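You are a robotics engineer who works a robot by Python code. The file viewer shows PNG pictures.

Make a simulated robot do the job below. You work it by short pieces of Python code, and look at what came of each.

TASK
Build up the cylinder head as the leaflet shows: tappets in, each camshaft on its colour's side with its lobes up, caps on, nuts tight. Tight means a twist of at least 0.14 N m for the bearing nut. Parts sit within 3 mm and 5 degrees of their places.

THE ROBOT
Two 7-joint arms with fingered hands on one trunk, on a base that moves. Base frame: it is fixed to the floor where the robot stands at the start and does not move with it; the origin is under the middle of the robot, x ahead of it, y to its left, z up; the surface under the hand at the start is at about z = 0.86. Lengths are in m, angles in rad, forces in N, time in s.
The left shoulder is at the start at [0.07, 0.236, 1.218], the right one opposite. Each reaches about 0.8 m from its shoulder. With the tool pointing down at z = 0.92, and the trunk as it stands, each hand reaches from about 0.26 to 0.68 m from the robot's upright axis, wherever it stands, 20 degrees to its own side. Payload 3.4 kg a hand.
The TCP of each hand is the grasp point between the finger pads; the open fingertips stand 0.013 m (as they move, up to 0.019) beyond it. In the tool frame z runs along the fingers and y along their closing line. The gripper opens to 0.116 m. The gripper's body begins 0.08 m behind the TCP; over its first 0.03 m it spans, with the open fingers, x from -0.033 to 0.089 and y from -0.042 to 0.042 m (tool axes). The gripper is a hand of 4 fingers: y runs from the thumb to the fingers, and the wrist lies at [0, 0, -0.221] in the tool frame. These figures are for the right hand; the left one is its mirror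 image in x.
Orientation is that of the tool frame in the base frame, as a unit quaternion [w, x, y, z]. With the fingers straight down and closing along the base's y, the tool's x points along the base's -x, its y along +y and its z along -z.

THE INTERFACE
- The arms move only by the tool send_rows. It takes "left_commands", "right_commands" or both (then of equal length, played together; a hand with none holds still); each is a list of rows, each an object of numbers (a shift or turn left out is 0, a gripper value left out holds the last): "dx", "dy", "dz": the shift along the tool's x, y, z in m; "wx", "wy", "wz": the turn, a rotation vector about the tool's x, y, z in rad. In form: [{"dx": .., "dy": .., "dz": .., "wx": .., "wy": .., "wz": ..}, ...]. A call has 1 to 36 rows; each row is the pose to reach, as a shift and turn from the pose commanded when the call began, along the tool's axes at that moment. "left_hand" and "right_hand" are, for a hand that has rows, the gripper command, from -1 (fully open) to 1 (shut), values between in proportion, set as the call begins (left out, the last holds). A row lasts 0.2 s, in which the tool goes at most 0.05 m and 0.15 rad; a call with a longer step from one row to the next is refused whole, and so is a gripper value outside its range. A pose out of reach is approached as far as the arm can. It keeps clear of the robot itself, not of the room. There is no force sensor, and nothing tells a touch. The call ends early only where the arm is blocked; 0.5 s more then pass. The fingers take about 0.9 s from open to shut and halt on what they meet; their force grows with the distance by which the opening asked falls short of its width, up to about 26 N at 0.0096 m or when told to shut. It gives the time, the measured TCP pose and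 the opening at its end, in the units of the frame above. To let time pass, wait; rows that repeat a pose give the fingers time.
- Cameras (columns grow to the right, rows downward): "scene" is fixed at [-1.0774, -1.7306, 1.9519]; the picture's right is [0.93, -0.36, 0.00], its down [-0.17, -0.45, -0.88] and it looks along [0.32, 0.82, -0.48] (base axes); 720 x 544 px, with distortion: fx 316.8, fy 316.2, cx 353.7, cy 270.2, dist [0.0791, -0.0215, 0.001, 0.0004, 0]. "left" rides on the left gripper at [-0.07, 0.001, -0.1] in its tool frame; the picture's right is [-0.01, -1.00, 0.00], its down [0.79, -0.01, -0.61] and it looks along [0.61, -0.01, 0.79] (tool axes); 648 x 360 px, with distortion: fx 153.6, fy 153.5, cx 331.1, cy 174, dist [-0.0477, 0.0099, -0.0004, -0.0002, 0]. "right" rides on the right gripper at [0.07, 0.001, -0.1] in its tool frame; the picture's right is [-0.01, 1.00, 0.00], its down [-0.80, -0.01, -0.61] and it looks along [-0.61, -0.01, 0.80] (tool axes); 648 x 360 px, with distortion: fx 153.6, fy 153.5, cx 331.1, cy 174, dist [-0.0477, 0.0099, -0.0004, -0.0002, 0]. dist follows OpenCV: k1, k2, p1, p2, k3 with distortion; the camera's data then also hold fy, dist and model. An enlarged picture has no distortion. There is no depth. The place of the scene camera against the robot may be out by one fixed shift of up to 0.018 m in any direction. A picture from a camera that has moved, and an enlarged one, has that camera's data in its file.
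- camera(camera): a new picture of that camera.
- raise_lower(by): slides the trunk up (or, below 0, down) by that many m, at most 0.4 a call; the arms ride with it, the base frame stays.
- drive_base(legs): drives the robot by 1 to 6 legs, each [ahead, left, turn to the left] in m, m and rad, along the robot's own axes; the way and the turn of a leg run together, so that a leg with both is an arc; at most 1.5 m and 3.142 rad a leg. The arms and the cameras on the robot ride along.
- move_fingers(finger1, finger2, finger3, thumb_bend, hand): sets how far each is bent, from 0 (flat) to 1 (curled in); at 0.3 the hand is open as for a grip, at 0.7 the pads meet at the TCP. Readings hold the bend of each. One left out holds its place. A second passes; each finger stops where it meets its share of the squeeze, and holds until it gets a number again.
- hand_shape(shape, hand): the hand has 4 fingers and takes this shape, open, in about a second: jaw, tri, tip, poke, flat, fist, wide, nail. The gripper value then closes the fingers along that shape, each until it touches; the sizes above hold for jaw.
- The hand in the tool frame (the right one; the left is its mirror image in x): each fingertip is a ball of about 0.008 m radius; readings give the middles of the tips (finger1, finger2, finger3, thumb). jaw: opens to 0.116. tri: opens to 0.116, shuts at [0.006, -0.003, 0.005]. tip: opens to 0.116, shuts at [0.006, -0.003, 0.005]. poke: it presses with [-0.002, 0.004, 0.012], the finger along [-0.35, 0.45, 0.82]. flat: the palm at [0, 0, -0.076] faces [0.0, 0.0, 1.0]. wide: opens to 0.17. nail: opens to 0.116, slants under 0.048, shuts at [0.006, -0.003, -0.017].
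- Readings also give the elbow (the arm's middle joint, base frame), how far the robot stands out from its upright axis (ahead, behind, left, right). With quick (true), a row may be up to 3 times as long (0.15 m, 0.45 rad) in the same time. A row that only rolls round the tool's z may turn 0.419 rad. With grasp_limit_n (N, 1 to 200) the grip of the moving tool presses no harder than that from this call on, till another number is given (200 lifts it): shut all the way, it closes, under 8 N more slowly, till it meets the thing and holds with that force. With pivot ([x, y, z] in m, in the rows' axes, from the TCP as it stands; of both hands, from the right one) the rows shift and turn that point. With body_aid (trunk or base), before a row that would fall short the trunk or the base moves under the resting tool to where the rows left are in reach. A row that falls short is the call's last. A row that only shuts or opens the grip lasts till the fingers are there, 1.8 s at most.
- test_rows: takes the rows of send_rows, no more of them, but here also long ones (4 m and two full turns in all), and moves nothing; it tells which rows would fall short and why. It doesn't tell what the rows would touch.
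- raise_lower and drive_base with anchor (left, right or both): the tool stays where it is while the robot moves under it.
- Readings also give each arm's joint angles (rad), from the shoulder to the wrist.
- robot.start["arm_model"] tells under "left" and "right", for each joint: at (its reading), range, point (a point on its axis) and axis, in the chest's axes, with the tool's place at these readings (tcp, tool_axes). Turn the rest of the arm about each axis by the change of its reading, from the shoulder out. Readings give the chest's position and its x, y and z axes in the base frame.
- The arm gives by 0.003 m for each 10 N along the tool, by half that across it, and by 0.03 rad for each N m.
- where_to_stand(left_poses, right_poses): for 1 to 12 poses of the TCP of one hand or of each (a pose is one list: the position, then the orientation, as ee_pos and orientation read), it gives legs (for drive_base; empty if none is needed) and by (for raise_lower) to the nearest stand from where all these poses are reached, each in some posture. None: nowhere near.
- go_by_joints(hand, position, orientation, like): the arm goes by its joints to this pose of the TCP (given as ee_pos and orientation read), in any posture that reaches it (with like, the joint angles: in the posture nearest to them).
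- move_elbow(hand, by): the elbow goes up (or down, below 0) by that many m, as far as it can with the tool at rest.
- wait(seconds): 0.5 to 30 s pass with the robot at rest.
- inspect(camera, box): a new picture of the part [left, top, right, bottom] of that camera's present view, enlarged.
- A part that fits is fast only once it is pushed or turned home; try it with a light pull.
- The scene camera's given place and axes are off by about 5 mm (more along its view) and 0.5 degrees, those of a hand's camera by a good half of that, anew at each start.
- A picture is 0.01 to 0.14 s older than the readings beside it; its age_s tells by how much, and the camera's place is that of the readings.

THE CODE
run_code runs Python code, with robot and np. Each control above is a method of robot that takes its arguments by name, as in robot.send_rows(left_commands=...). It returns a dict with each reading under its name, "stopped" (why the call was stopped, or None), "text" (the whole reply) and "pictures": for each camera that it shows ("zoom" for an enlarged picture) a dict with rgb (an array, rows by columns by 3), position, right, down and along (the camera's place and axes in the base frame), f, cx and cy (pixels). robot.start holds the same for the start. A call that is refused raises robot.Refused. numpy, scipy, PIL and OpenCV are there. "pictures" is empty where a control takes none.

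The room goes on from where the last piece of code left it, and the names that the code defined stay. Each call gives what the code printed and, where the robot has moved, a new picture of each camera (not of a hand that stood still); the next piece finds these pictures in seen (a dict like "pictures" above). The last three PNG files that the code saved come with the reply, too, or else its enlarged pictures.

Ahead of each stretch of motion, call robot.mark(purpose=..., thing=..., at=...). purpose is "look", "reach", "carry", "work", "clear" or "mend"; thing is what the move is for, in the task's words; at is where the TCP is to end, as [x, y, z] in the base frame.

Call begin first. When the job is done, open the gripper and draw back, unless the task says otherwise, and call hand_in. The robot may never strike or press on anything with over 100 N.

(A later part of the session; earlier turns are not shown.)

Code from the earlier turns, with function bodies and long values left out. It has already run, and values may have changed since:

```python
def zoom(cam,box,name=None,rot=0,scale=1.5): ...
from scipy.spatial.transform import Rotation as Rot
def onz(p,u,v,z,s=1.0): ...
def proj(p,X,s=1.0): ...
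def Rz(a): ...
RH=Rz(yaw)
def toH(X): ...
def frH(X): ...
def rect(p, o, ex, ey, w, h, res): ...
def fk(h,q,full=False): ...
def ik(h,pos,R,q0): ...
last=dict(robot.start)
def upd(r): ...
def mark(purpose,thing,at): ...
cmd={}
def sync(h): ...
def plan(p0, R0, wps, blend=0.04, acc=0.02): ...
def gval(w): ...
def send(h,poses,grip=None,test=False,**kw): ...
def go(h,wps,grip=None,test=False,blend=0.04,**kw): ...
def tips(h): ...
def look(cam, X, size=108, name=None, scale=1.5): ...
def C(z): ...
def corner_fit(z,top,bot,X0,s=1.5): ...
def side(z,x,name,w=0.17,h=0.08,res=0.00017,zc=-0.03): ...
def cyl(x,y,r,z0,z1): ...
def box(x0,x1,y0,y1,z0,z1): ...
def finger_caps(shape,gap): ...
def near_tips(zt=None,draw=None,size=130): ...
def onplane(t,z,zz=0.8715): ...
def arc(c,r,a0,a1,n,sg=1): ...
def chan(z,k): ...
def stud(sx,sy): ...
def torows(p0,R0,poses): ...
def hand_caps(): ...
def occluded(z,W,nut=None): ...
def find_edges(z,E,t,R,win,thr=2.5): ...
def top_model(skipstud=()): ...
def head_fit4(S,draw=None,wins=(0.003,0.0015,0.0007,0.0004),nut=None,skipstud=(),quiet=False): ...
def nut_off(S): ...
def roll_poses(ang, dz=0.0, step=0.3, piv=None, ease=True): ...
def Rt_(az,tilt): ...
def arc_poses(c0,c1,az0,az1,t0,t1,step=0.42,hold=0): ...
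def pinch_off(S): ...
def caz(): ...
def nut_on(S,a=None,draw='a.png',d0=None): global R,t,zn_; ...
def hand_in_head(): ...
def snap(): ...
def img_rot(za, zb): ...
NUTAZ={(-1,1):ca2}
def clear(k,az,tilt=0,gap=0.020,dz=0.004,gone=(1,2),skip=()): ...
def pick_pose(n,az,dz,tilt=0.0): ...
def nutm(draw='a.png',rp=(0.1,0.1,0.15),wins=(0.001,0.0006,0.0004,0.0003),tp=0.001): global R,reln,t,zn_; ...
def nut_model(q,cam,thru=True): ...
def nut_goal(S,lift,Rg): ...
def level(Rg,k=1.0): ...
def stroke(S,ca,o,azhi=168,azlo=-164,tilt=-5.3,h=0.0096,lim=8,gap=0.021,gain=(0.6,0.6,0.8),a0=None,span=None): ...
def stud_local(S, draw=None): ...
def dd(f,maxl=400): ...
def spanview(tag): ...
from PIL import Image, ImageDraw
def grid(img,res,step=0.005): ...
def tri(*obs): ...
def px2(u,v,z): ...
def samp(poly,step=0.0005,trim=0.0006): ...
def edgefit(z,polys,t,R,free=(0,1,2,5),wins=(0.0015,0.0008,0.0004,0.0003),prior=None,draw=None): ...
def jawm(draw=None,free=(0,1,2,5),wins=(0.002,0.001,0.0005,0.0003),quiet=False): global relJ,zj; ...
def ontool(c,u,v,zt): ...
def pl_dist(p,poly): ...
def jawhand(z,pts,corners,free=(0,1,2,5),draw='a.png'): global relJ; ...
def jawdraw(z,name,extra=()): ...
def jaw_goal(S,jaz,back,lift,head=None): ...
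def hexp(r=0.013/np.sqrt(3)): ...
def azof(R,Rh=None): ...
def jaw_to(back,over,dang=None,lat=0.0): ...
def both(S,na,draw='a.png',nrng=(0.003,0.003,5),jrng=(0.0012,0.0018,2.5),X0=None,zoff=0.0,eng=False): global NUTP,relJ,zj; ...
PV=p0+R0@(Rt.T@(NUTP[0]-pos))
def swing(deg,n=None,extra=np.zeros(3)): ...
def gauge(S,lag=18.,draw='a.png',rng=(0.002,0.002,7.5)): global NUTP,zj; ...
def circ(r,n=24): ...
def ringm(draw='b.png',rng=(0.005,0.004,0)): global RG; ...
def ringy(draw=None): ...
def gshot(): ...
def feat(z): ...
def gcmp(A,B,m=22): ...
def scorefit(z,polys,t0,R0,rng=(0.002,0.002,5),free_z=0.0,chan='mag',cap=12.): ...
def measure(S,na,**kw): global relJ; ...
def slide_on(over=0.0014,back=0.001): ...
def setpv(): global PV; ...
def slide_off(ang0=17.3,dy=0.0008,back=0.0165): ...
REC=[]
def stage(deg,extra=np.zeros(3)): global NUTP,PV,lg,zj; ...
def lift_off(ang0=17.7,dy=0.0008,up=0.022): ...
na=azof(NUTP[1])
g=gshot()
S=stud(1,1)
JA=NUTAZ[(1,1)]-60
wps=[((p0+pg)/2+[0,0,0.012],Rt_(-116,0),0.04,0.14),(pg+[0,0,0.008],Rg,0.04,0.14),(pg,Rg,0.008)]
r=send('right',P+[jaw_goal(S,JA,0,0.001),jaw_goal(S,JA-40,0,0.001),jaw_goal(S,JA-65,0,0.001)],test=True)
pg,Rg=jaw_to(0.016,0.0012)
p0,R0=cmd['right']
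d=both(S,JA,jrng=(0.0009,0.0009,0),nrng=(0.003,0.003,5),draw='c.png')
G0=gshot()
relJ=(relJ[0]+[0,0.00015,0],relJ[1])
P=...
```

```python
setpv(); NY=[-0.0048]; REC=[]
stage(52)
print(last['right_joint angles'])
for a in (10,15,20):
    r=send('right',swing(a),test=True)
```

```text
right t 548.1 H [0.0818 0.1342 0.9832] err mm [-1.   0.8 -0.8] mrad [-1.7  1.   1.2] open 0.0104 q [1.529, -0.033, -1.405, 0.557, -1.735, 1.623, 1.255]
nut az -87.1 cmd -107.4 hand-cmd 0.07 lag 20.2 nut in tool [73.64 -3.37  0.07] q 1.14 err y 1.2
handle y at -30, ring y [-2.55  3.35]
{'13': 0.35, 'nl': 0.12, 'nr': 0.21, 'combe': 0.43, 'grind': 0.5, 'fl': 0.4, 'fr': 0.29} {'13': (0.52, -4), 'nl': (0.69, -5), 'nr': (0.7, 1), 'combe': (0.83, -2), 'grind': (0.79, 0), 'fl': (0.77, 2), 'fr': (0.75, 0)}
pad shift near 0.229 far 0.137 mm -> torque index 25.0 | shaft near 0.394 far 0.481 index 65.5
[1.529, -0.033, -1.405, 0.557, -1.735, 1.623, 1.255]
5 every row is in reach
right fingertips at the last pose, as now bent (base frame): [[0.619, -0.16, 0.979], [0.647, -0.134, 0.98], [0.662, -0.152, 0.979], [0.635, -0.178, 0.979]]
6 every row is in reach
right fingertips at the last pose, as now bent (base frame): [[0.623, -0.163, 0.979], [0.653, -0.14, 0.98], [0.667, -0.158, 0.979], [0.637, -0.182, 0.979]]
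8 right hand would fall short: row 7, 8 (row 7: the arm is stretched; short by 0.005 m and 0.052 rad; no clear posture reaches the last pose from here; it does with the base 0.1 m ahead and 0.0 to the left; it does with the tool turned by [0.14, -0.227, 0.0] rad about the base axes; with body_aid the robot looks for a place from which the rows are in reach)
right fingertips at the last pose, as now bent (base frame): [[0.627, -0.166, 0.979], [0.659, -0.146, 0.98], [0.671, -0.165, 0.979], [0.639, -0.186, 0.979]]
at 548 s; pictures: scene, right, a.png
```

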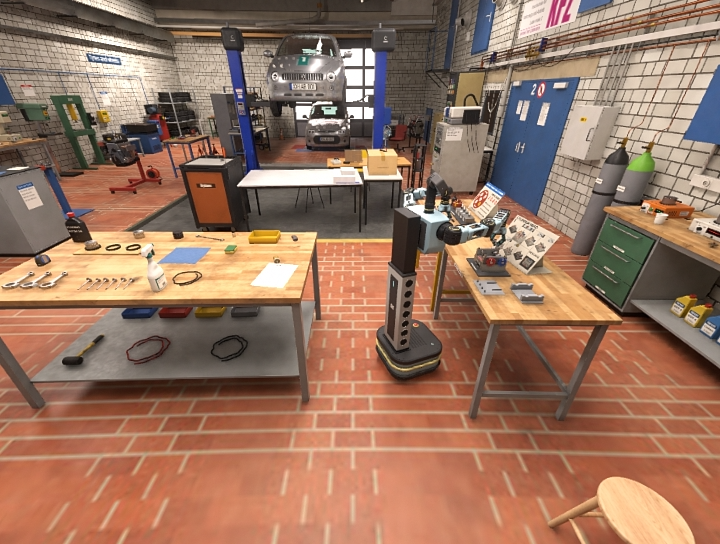

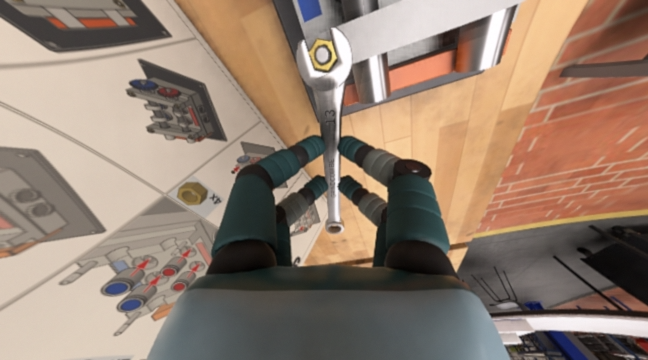

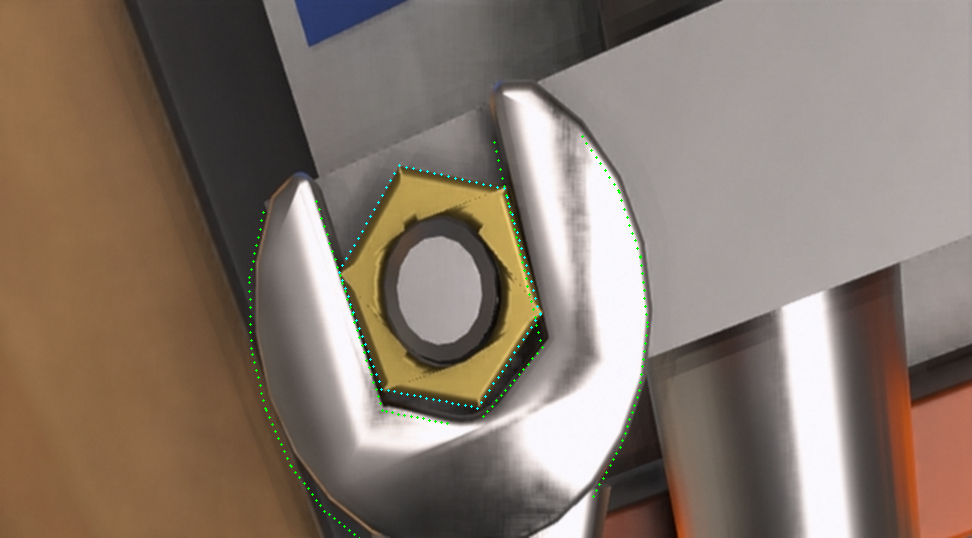

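```python
NY=[-0.004]
stage(12)
print(last['right_joint angles'])
```

```text
right t 549.5 H [0.0952 0.1285 0.9828] err mm [-2.1  0.4 -1.2] mrad [-3.2  1.9  9.7] open 0.0104 q [1.552, -0.159, -1.405, 0.272, -1.738, 1.6, 1.302]
nut az -98.5 cmd -119.4 hand-cmd 0.56 lag 20.4 nut in tool [73.87 -3.37 -0.22] q 1.14 err y 2.0
handle y at -30, ring y [2.35 3.8 ]
{'13': 0.42, 'nl': 0.24, 'nr': 0.34, 'combe': 0.64, 'grind': 0.78, 'fl': 0.54, 'fr': 0.47} {'13': (0.56, -6), 'nl': (0.71, -5), 'nr': (0.67, 0), 'combe': (0.85, -3), 'grind': (0.79, -2), 'fl': (0.71, 2), 'fr': (0.71, -1)}
pad shift near 0.236 far 0.230 mm -> torque index 33.9 | shaft near 0.527 far 0.735 index 96.1
[1.552, -0.159, -1.405, 0.272, -1.738, 1.6, 1.302]
at 550 s; pictures: scene, right, a.png
```

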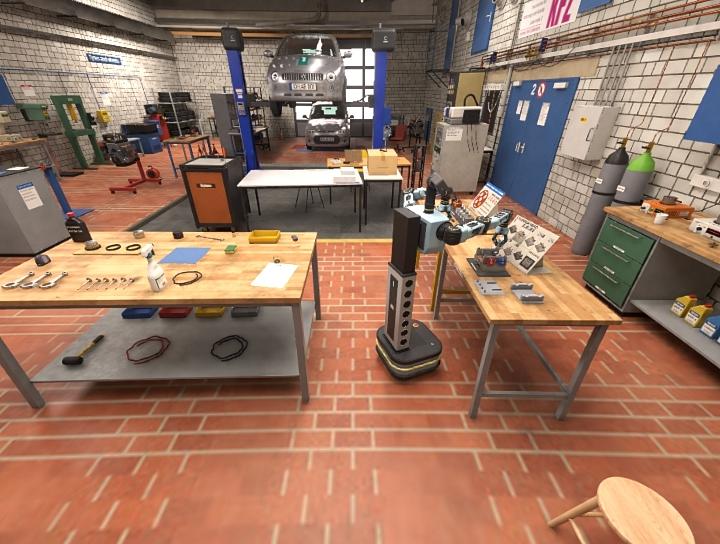

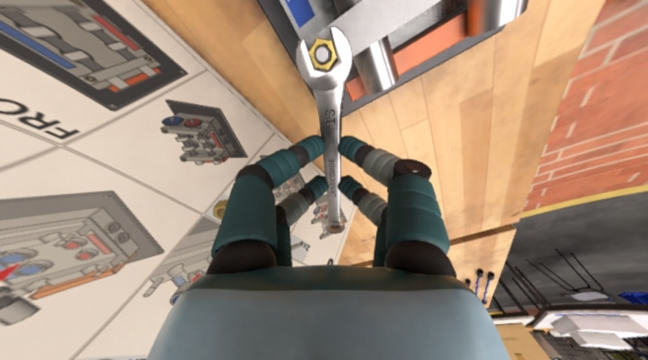

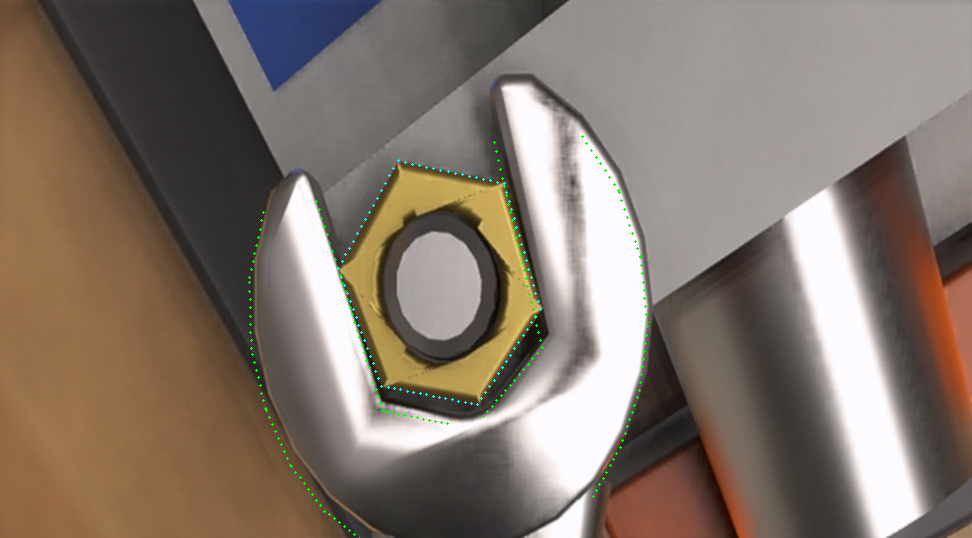

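```python
na=azof(NUTP[1]); GL=REC[-1]['g']
lift_off(ang0=17.0,dy=0.0,up=0.016)
ry=ringy(); d=both(S,na+1,jrng=(0.0012,0.0018,0)); tips('right')
g=gshot(); print('loaded against after'); gcmp(g,GL); print('after against before'); gcmp(G0,g);
```

```text
ease 3.9187836816622337
right t 551.7 H [0.0944 0.1296 0.9983] err mm [ 1.7 -0.5 -1.6] mrad [-5.1 -6.8  2.2] open 0.0002 q [1.571, -0.103, -1.401, 0.396, -1.733, 1.634, 1.307]
handle y at -30, ring y [ 0.8 -3. ]
jaw in tool [73.84 -3.66  4.43] ang 16.70 0.53 | nut H [ 63.1  61.  983.3] az -97.5 1.37
nut in jaw mm [  0.77  -3.09 -10.77] jaw az -98.6 nut-jaw angle 1.1 jaw over cap 16.8 | hand az -115.3 cmd -115.5 nut in tool [75.47 -0.92 15.2 ]
[[ 19.    7.7   3.8]
 [-19.1   8.5   4. ]
 [-19.   -6.3   3.8]
 [ 17.1  -6.5   3.6]] [0.7, 0.7, 0.71, 0.71] 0.0002
loaded against after
{'13': -1.8, 'nl': 1.56, 'nr': 0.93, 'combe': 0.67, 'grind': 2.67, 'fl': -3.01, 'fr': 1.42} {'13': (0.19, 21), 'nl': (0.2, -21), 'nr': (0.3, -21), 'combe': (0.19, 19), 'grind': (0.25, -12), 'fl': (0.35, 16), 'fr': (0.25, -21)}
pad shift near -1.740 far 2.855 mm -> torque index 168.7 | shaft near -0.496 far 2.058 index 162.5
after against before
{'13': -0.16, 'nl': 0.8, 'nr': -0.57, 'combe': 1.03, 'grind': 0.22, 'fl': 2.29, 'fr': -0.81} {'13': (0.13, -17), 'nl': (0.2, 21), 'nr': (0.35, 21), 'combe': (0.24, 3), 'grind': (0.19, -21), 'fl': (0.18, 12), 'fr': (0.2, 20)}
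pad shift near 0.112 far -0.171 mm -> torque index -9.7 | shaft near 0.229 far 0.570 index 64.8
at 552 s; pictures: scene, right, a.png
```

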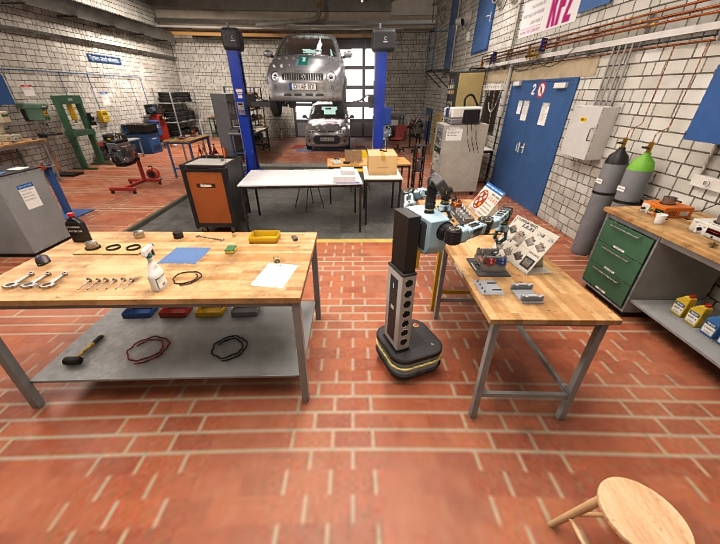

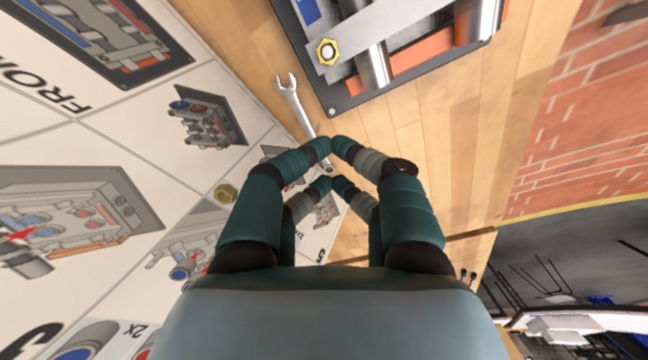

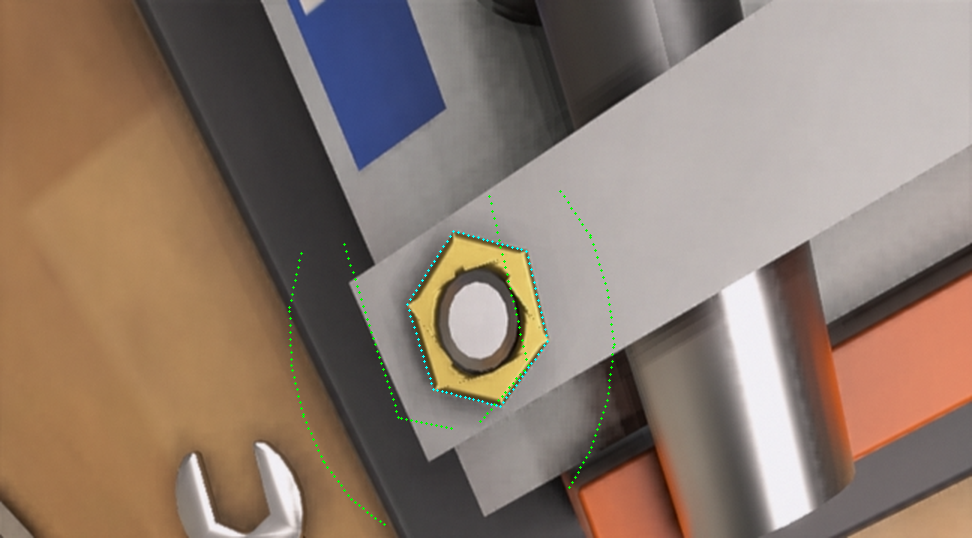

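```python
full=robot.camera(camera='right')['pictures']['right']; full['cam']='right'
c=C(full)
for uv in ((288,85),(329,168)): print(np.round(toH(onz(c,*uv,0.866)),4))
z1=zoom('right',[240,60,400,190],'a.png'); z1['cam']='right'
im=rect(c,frH([0.12,0.14,0.866]),RH[:,0],RH[:,1],0.3,0.36,0.0004); grid(im,0.0004,0.02).save('b.png')
zs=look('scene',frH([0.1,0.1,0.92]),120,'c.png')
```

```text
[0.1272 0.0643 0.866 ]
[0.1381 0.2094 0.866 ]
at 552 s; pictures: a.png, b.png, c.png
```

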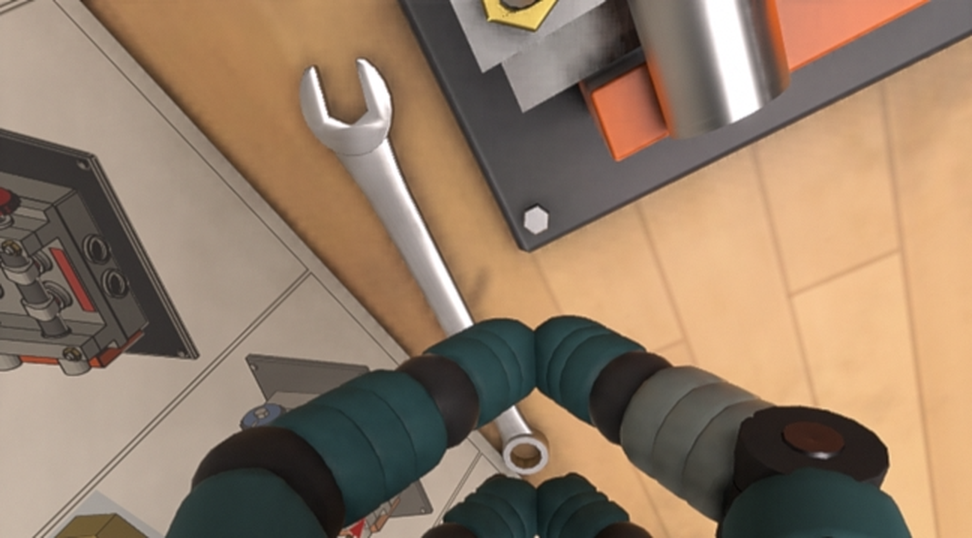

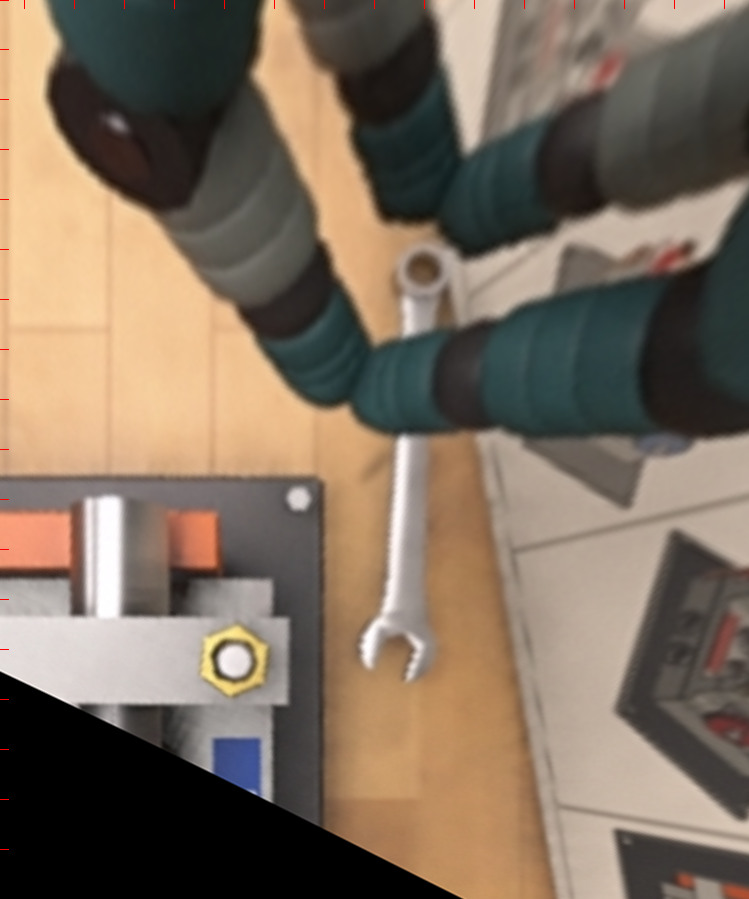

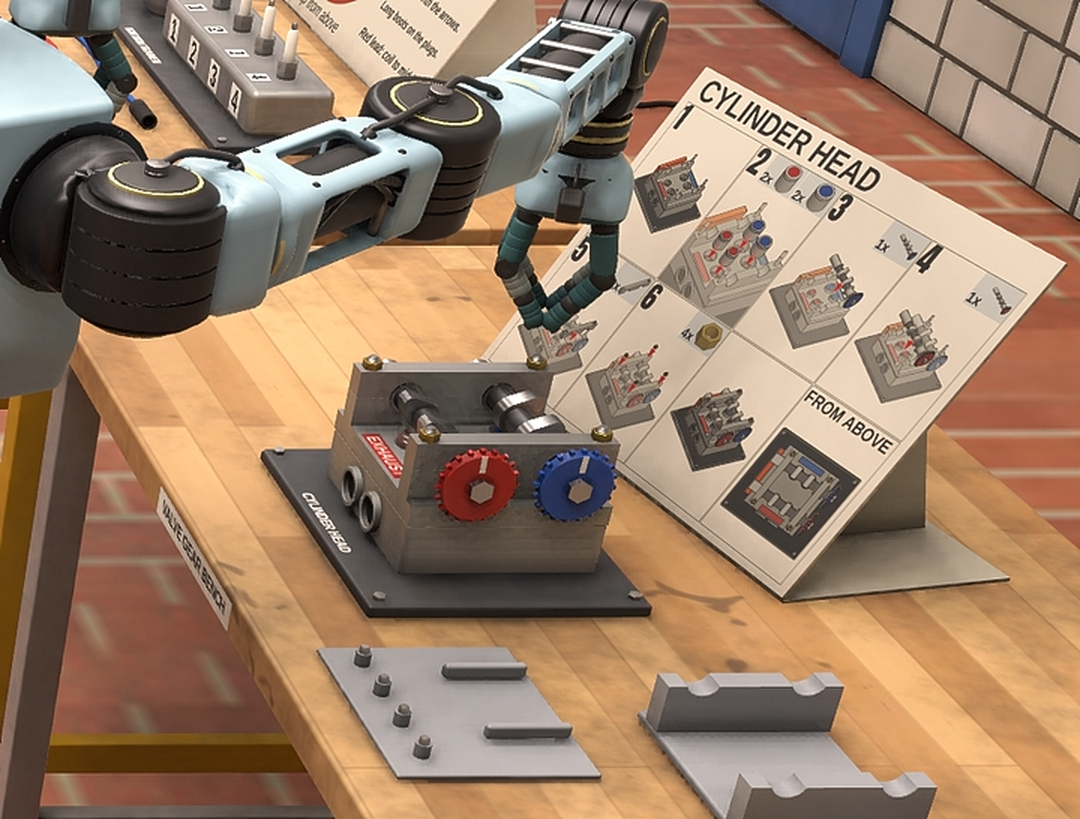

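```python
dd(finger_caps)
for sh in ('jaw','nail'):
    for g_ in (0.0,0.012,0.024,0.03):
        try: print(sh,g_,np.round(np.array(finger_caps(sh,g_))*1000,1).tolist())
        except Exception as e: print(sh,e)
zJ=look('right',frH([0.129,0.065,0.866]),70,'a.png')
zR=look('right',frH([0.139,0.21,0.866]),60,'b.png')
SPD=dict(z1=z1,zJ=zJ,zR=zR,full=full)
im=rect(C(z1),frH([0.135,0.135,0.866]),RH[:,0],RH[:,1],0.12,0.2,0.0002); grid(im,0.0002,0.01).save('c.png')
print(robot.start['arm_model']['left'].keys() if isinstance(robot.start['arm_model']['left'],dict) else '')
print(last['left_joint angles'],toH(np.array(last['left_ee_pos'])),last['left_orientation'])
```

```text
finger_caps : gap 2 / 0.008 + =>y; shape 'nail' compare_op:bool(==) pop_jump_i:to L1 y 0.0 0.0082 bt3 y 0.0155 + 0.0115 0.0088 bt3 y 0.044 + 0.028 0.011 bt3 bl3 =>P_; P_ ret y 0 0.0082 bt3 y 0.0112 + 0.016 0.0088 bt3 y 0.029 + 0.044 0.011 bt3 bl3 =>P_; P_ ret
jaw 0.0 [[8.0, 0.0, 8.2], [19.2, 16.0, 8.8], [37.0, 44.0, 11.0]]
jaw 0.012 [[14.0, 0.0, 8.2], [25.2, 16.0, 8.8], [43.0, 44.0, 11.0]]
jaw 0.024 [[20.0, 0.0, 8.2], [31.2, 16.0, 8.8], [49.0, 44.0, 11.0]]
jaw 0.03 [[23.0, 0.0, 8.2], [34.2, 16.0, 8.8], [52.0, 44.0, 11.0]]
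nail 0.0 [[8.0, 0.0, 8.2], [23.5, 11.5, 8.8], [52.0, 28.0, 11.0]]
nail 0.012 [[14.0, 0.0, 8.2], [29.5, 11.5, 8.8], [58.0, 28.0, 11.0]]
nail 0.024 [[20.0, 0.0, 8.2], [35.5, 11.5, 8.8], [64.0, 28.0, 11.0]]
nail 0.03 [[23.0, 0.0, 8.2], [38.5, 11.5, 8.8], [67.0, 28.0, 11.0]]
dict_keys(['at', 'range', 'point', 'axis', 'slides', 'tcp', 'tool_axes'])
[1.861, 1.187, -1.421, 2.323, -1.199, 1.787, 0.817] [-0.2785  0.2833  1.0982] [-0.002, -0.566, 0.825, -0.003]
at 552 s; pictures: a.png, b.png, c.png
```

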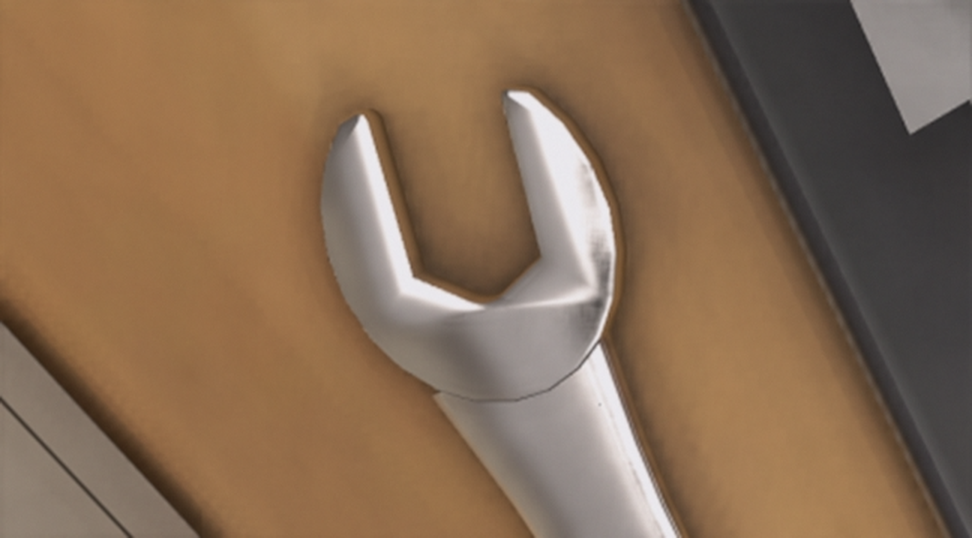

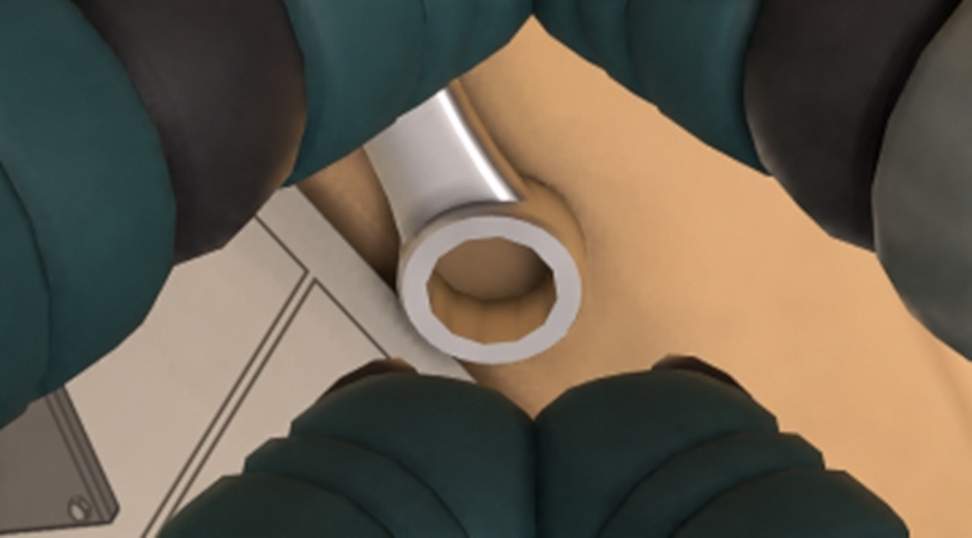

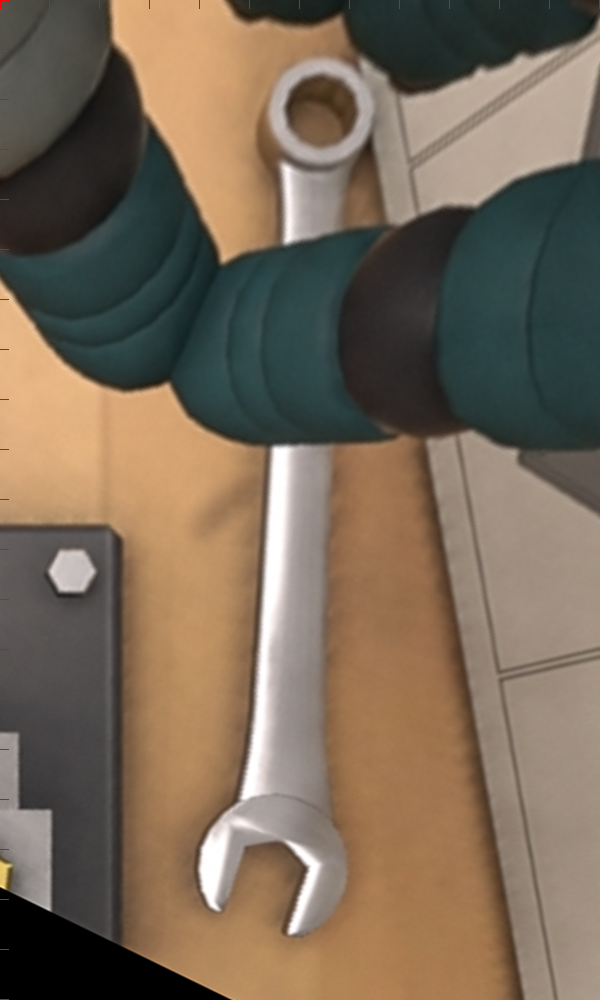

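```python
print(np.round(robot.start['arm_model']['left']['range'],2).tolist()); print(np.round(robot.start['arm_model']['right']['range'],2).tolist())
sync('right'); sync('left')
def Rxz(x,z):
    z=np.array(z,float); z/=np.linalg.norm(z); x=np.array(x,float); x=x-z*(x@z); x/=np.linalg.norm(x); return np.stack([x,np.cross(z,x),z],1)
RR_h=Rxz([0,0,-1],[0,1,0]); RL_h=Rxz([0,0,-1],[0,-1,0])
HO=np.array([0.50,-0.02,1.13]); print(toH(HO))
p0,R0=cmd['right']
st=np.array([0.47,-0.22,1.14])
wr=[(p0+[-0.02,-0.02,0.06],R0),(np.array([0.52,-0.24,1.11]),Rot.from_matrix(np.array([R0,RR_h])).mean().as_matrix()),(st,RR_h)]
Pr=plan(p0,R0,wr,0.04)
r=send('right',Pr+[(HO,RR_h)],test=True)
dd(ik); dd(fk)
pl,Rl=cmd['left']; print(np.round(RH.T@Rl,2))
r=send('left',[(HO+[0,0.1,0.06],RL_h)],test=True)
```

```text
[[-1.15, 2.97], [-0.4, 2.57], [-2.57, 2.57], [0.03, 2.51], [-2.86, 2.86], [-2.01, 2.01], [-3.0, 3.0]]
[[-1.15, 2.97], [-0.4, 2.57], [-2.57, 2.57], [0.03, 2.51], [-2.86, 2.86], [-2.01, 2.01], [-3.0, 3.0]]
[-0.0859  0.2058  1.13  ]
18 every row is in reach
right fingertips at the last pose, as now bent (base frame): [[0.493, -0.015, 1.113], [0.493, -0.015, 1.151], [0.504, -0.015, 1.151], [0.504, -0.015, 1.114]]
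ik : np array + NULL|self AM h [] 'range' [] call1 =>rg; R h pos q0 bt4 <code object f at 0x7fd2811964 make_funct set_functi:closure =>f; least_squares + NULL f np clip + NULL|self q0 rg None None bs2 0 bt2 [] 0.001 + rg None None bs2 1 bt2 [] 0.001 - call3 rg None None bs2 0 bt2 [] rg None None bs2 1 bt2 [] bt2 60 ('bounds', 'max_nfev') call4 =>s; s x np linalg norm + NULL|self s fun None 6 binary_sli call1 bt2 ret
fk : AM h [] =>m; np eye + NULL|self 3 call1 =>R; np zeros + NULL|self 3 call1 =>t; bl0 =>pts; range + NULL 7 call1 get_iter for_iter:to L2 =>i; np array + NULL|self m 'axis' [] i [] call1 =>a, a; np linalg norm + NULL|self a call1 /= =>a; np array + NULL|self m 'point' [] i [] call1 =>p; pts append + NULL|self R, p @ t + call1 Rot from_rotvec + NULL|self a, q i [] m 'at' [] i [] - * call1 as_matrix + NULL|self call0 =>Ri; R, p Ri, p @ - @ t + =>t, R; Ri @ =>R; jump_backw:to L1 end_for R np array + NULL|self m 'tcp' [] call1 @ t + =>pos, R; np array + NULL|self m 'tool_axes' [] call1 T @ =>T; full to_bool pop_jump_i:to L3 pos, T np array + NULL|self pts call1 bt3 ret pos, T bt2 ret
[[-0.   -1.    0.  ]
 [-1.    0.   -0.01]
 [ 0.01 -0.   -1.  ]]
1 left hand would fall short: row 1 (row 1: joint 4 at its end (1 is at the shoulder); short by 0.135 m and 2.199 rad; another posture of the arm reaches the last pose; with body_aid the robot looks for a place from which the rows are in reach)
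left fingertips at the last pose, as now bent (base frame): [[0.532, 0.074, 1.209], [0.532, 0.073, 1.171], [0.466, 0.073, 1.171], [0.466, 0.073, 1.209]]
at 552 s; pictures: scene
```

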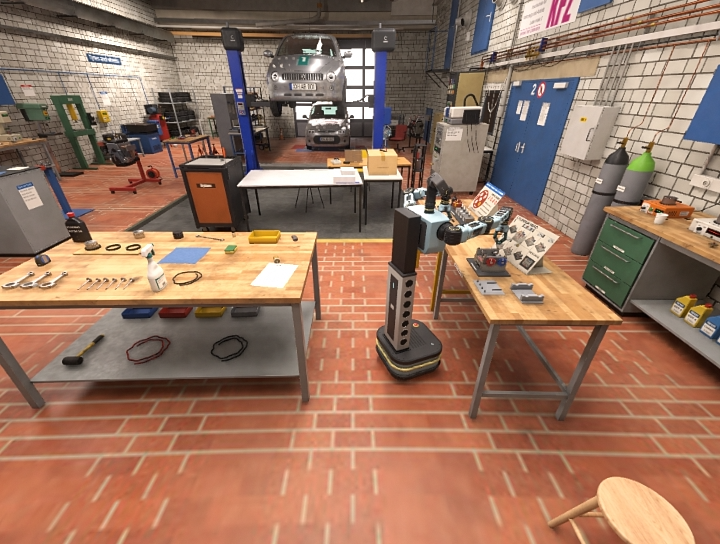

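```python
sc=robot.camera(camera='scene')['pictures']['scene']; sc['cam']='scene'
zs=look('scene',frH([-0.02,0.25,0.87]),120,'a.png')
im=rect(C(zs),frH([0.0,0.25,0.862]),RH[:,0],RH[:,1],0.5,0.5,0.0006); grid(im,0.0006,0.05).save('b.png')
def trail(path,head=np.array([0.1287,0.0613])):
    L=np.linalg.norm(np.array(path[0])-head); dmin=9
    for a,b in zip(path[:-1],path[1:]):
        for u in np.linspace(0,1,60):
            r=np.array(a)+(np.array(b)-np.array(a))*u; d=r-head; head=r-d/np.linalg.norm(d)*L
            for s,w in [(0,0.0155)]+[(s,0.008) for s in np.linspace(0.1,1,20)]:
                p=head+(r-head)*s; dmin=min(dmin,np.hypot(max(p[0]-0.0985,0),max(p[1]-0.1265,0))-w)
    return head,np.degrees(np.arctan2(*(r-head)[::-1])),dmin
for path in ([(0.138,0.211),(0.112,0.265),(0.04,0.30)],[(0.138,0.211),(0.115,0.27),(0.03,0.29)],[(0.138,0.211),(0.105,0.255),(0.03,0.28)]): print(trail(path))
RR_h=Rxz([1,0,0],[0,1,0]); RL_h=Rxz([-1,0,0],[0,-1,0])
st=np.array([0.50,-0.20,1.15])
wr=[(p0+[-0.025,-0.025,0.06],R0),(np.array([0.52,-0.24,1.11]),Rot.from_matrix(np.array([R0,RR_h])).mean().as_matrix()),(st,RR_h)]
Pr=plan(p0,R0,wr,0.04)
r=send('right',Pr+[(HO+[0.03,0,0],RR_h)],test=True)
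def Rpoke(az=180,tl=-30): return Rt_(az,tl)
PK=np.array([0.002,0.004,0.006])
ringp=frH([0.138,0.211,0.8755])
pl,Rl=cmd['left']
wl=[(frH([-0.15,0.27,1.03]),Rt_(-140,-15)),(ringp+RH@[-0.03,0,0.06]-Rpoke()@PK,Rpoke()),(ringp-Rpoke()@PK,Rpoke()),(frH([0.04,0.30,0.8755])-Rpoke()@PK,Rpoke()),
    (frH([0.05,0.285,0.93]),Rt_(130,0)),(frH([0.05,0.285,0.874]),Rt_(130,0)),(frH([0.0,0.27,1.0]),Rt_(150,0)),(HO+[-0.03,0,0],RL_h)]
r=robot.test_rows(left_commands=torows(pl,Rl,wl)); print(r['text'][:500])
```

```text
(array([0.11  , 0.1674]), np.float64(117.83226510299691), np.float64(0.010746547356433486))
(array([0.1107, 0.1636]), np.float64(122.56895987657053), np.float64(0.011940490283194868))
(array([0.1083, 0.1521]), np.float64(121.48555978636657), np.float64(0.005349405645288064))
25 every row is in reach
right fingertips at the last pose, as now bent (base frame): [[0.548, -0.015, 1.126], [0.51, -0.015, 1.126], [0.51, -0.015, 1.137], [0.547, -0.015, 1.137]]
left hand would fall short: row 6 (row 6: the arm is stretched; short by 0.049 m and 0.035 rad; another posture of the arm reaches the last pose; with body_aid the robot looks for a place from which the rows are in reach)
left fingertips at the last pose, as now bent (base frame): [[0.489, -0.027, 1.097], [0.451, -0.028, 1.097], [0.45, -0.027, 1.163], [0.488, -0.027, 1.163]]
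at 552 s; pictures: scene, a.png, b.png
```

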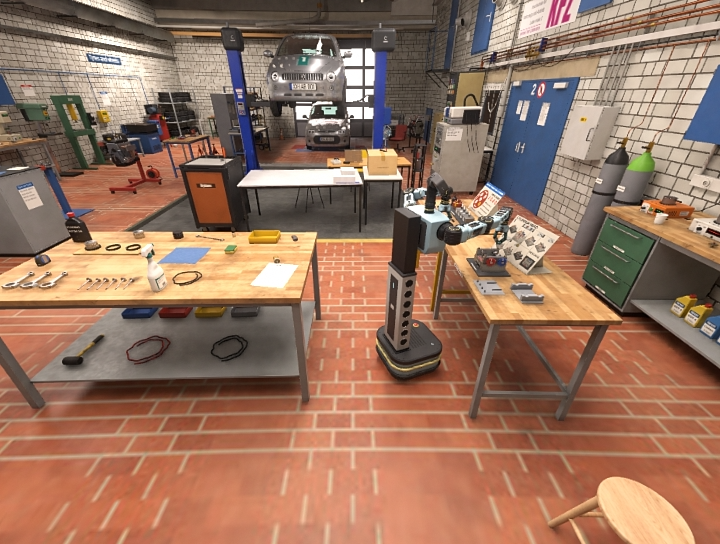

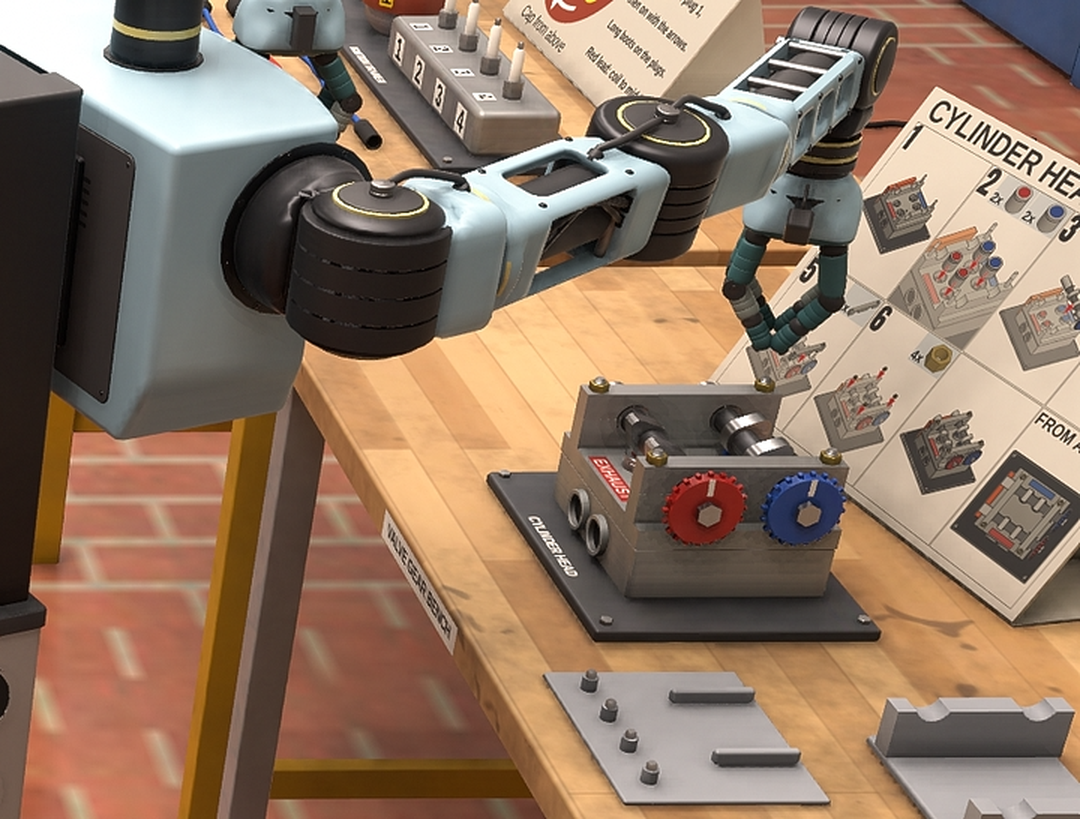

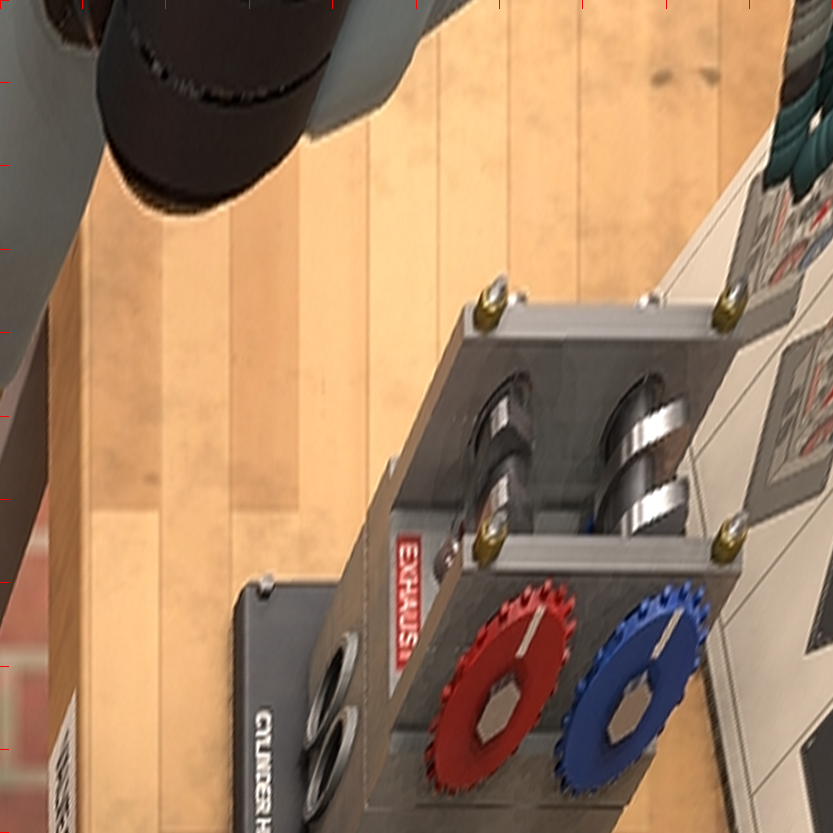

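```python
mark('mend','spanner',st)
send('right',Pr,grip=gval(0.034))
upd(robot.hand_shape(shape='poke',hand='left'))
tips('left')
print(last['left_joint angles'],last['right_elbow'],last['left_elbow'])
```

```text
right t 557.6 H [-0.0227  0.036   1.1516] err mm [-1.6 -1.9  1.6] mrad [-1.2  7.2  0.9] open 0.0337 q [0.799, 0.984, -0.728, 1.716, -0.49, 1.063, -1.333]
[[-19.1  12.1 -17.3]
 [ 19.5  12.1 -19.2]
 [ 18.3 -11.7 -17.7]
 [ -2.3   1.7   6.6]] [0.72, 0.73, 0.73, 0.27] 0.0
[1.859, 1.185, -1.421, 2.32, -1.201, 1.787, 0.815] [0.2268, -0.5437, 1.0986] [0.2099, 0.3894, 1.2422]
at 559 s; pictures: scene, right, left
```

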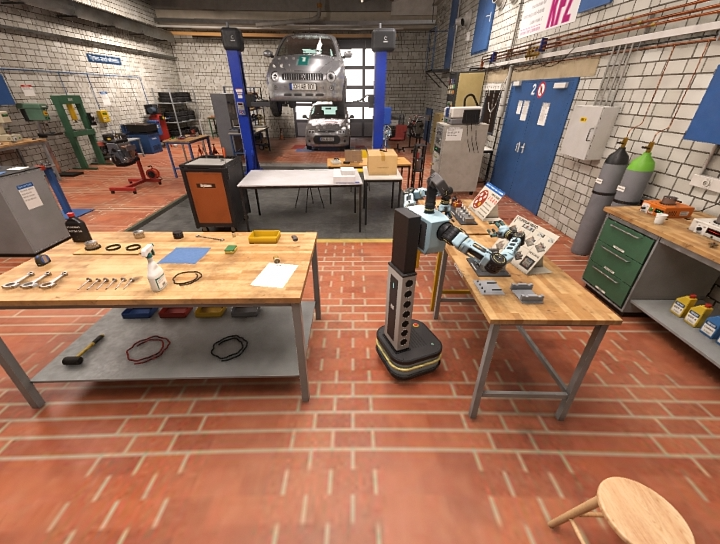

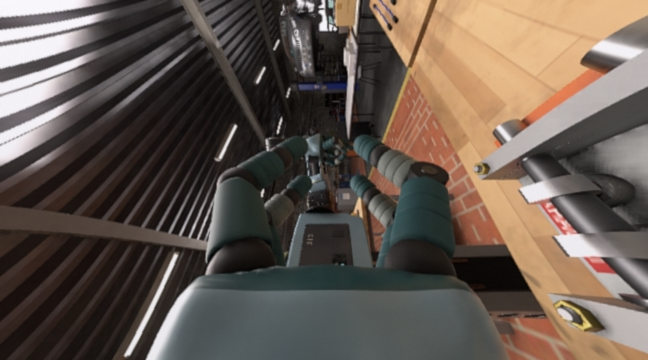

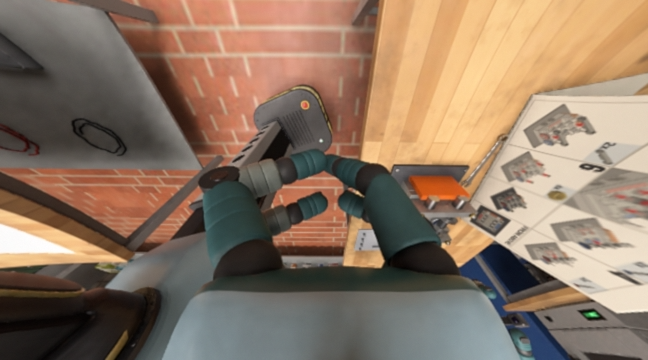

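```python
PK=np.array([-0.0023,0.0017,0.0066])
sync('left'); pl,Rl=cmd['left']
RP=Rpoke()
hov=ringp+RH@[-0.028,0,0.03]
wl=[(frH([-0.13,0.26,1.03]),Rt_(-145,-15)),(hov+RH@[-0.03,0.005,0.03]-RP@PK,RP),(hov-RP@PK,RP,0.015)]
Pl=plan(pl,Rl,wl,0.04)
r=send('left',Pl+[(ringp-RP@PK,RP)],test=True); assert 'every row' in r['text']
mark('mend','spanner',hov)
send('left',Pl)
tips('left')
zL=look('left',frH([0.138,0.211,0.872]),108,'a.png')
def ringfit(z,X,top=0.872,rng=(0.006,0.006,0),draw='a.png'):
    X=np.array(X,float); X[2]=top
    t,R,q=scorefit(z,[circ(0.0075,24),circ(0.0101,24)],X,RH,rng,cap=8.)
    Hh,Ww=z['rgb'].shape[:2]; im=Image.fromarray(z['rgb']).resize((int(Ww*1.5),int(Hh*1.5)),Image.LANCZOS); dr=ImageDraw.Draw(im)
    for u,v in (proj(C(z),t+np.vstack([circ(0.0075),circ(0.0101)])@R.T)+0.5)*1.5-0.5: dr.ellipse([u-1,v-1,u+1,v+1],fill=(0,255,0))
    im.save(draw); print('ring H',np.round(toH(t)*1000,1),q); return t
tr=ringfit(zL,ringp)
print(last['left_elbow'])
```

```text
19 every row is in reach
left fingertips at the last pose, as now bent (base frame): [[0.719, -0.086, 0.905], [0.687, -0.074, 0.888], [0.679, -0.097, 0.886], [0.712, -0.094, 0.877]]
left t 563.8 H [0.1064 0.211  0.9117] err mm [1.7 1.7 1.7] mrad [ 1.  -0.9  0.9] open 0.0 q [1.419, 0.182, -1.656, 1.033, -1.943, 0.948, -0.955]
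[[-19.   11.8 -20.8]
 [ 19.3  13.5 -21.2]
 [ 19.5 -13.8 -20.8]
 [ -1.2   1.3   5.5]] [0.73, 0.73, 0.73, 0.3] 0.0
ring H [138.5 214.1 872. ] 2.72
[0.3554, 0.1638, 1.1577]
at 564 s; pictures: scene, left, a.png
```

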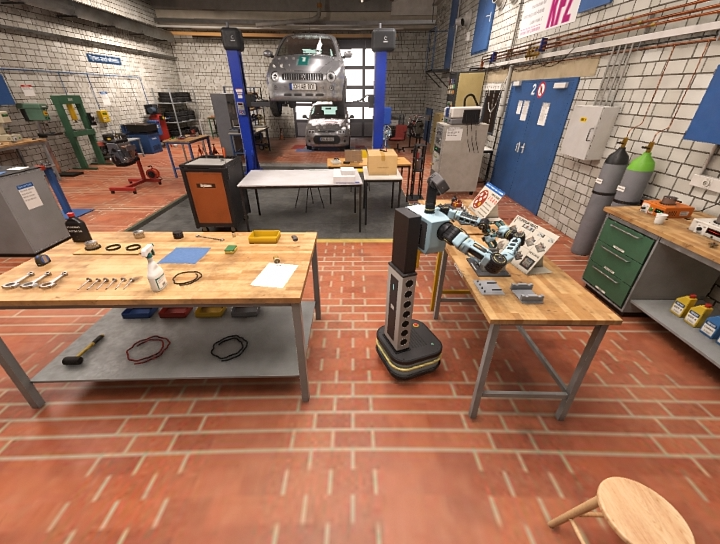

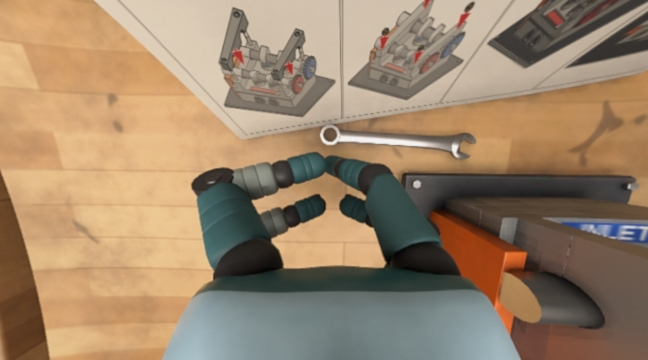

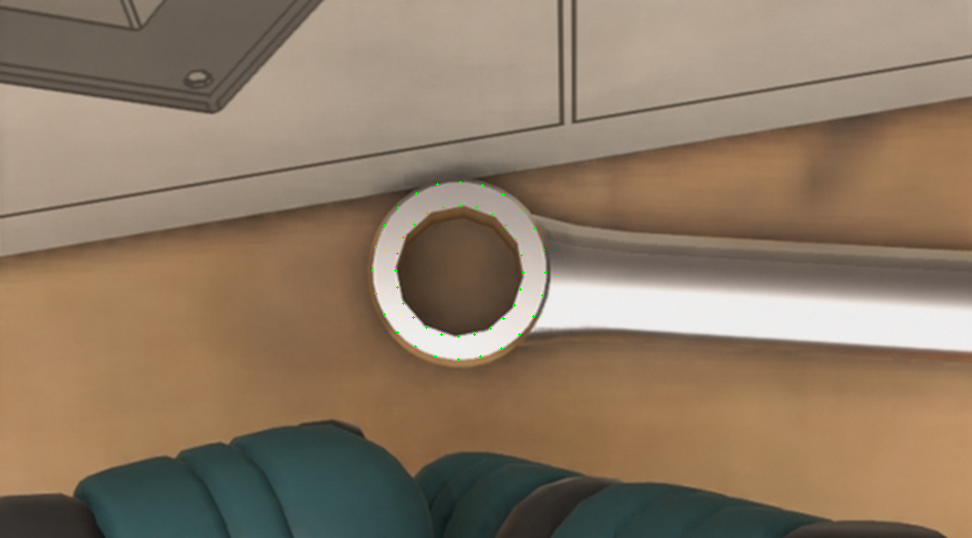

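```python
PK=np.array([-0.0016,0.0015,0.006])
sync('left'); pl,Rl=cmd['left']
X=np.array([tr[0],tr[1],0.874])-RH@[0.0005,0,0]
wl=[(X+[0,0,0.017]-RP@PK,RP,0.012),(X-RP@PK,RP,0.005)]
mark('mend','spanner',X)
go('left',wl,blend=0.008)
tips('left')
look('left',X,108,'a.png');
```

```text
left t 566.3 H [0.1334 0.2123 0.8763] err mm [-0.3 -0.3 -2.1] mrad [0.8 0.1 1.7] open 0.0 q [1.342, 0.0, -1.634, 0.672, -1.88, 0.86, -1.15]
[[-19.   11.8 -20.8]
 [ 19.3  13.5 -21.2]
 [ 19.5 -13.8 -20.8]
 [ -2.1   1.4   5.3]] [0.73, 0.73, 0.73, 0.24] 0.0
at 566 s; pictures: scene, left, a.png
```

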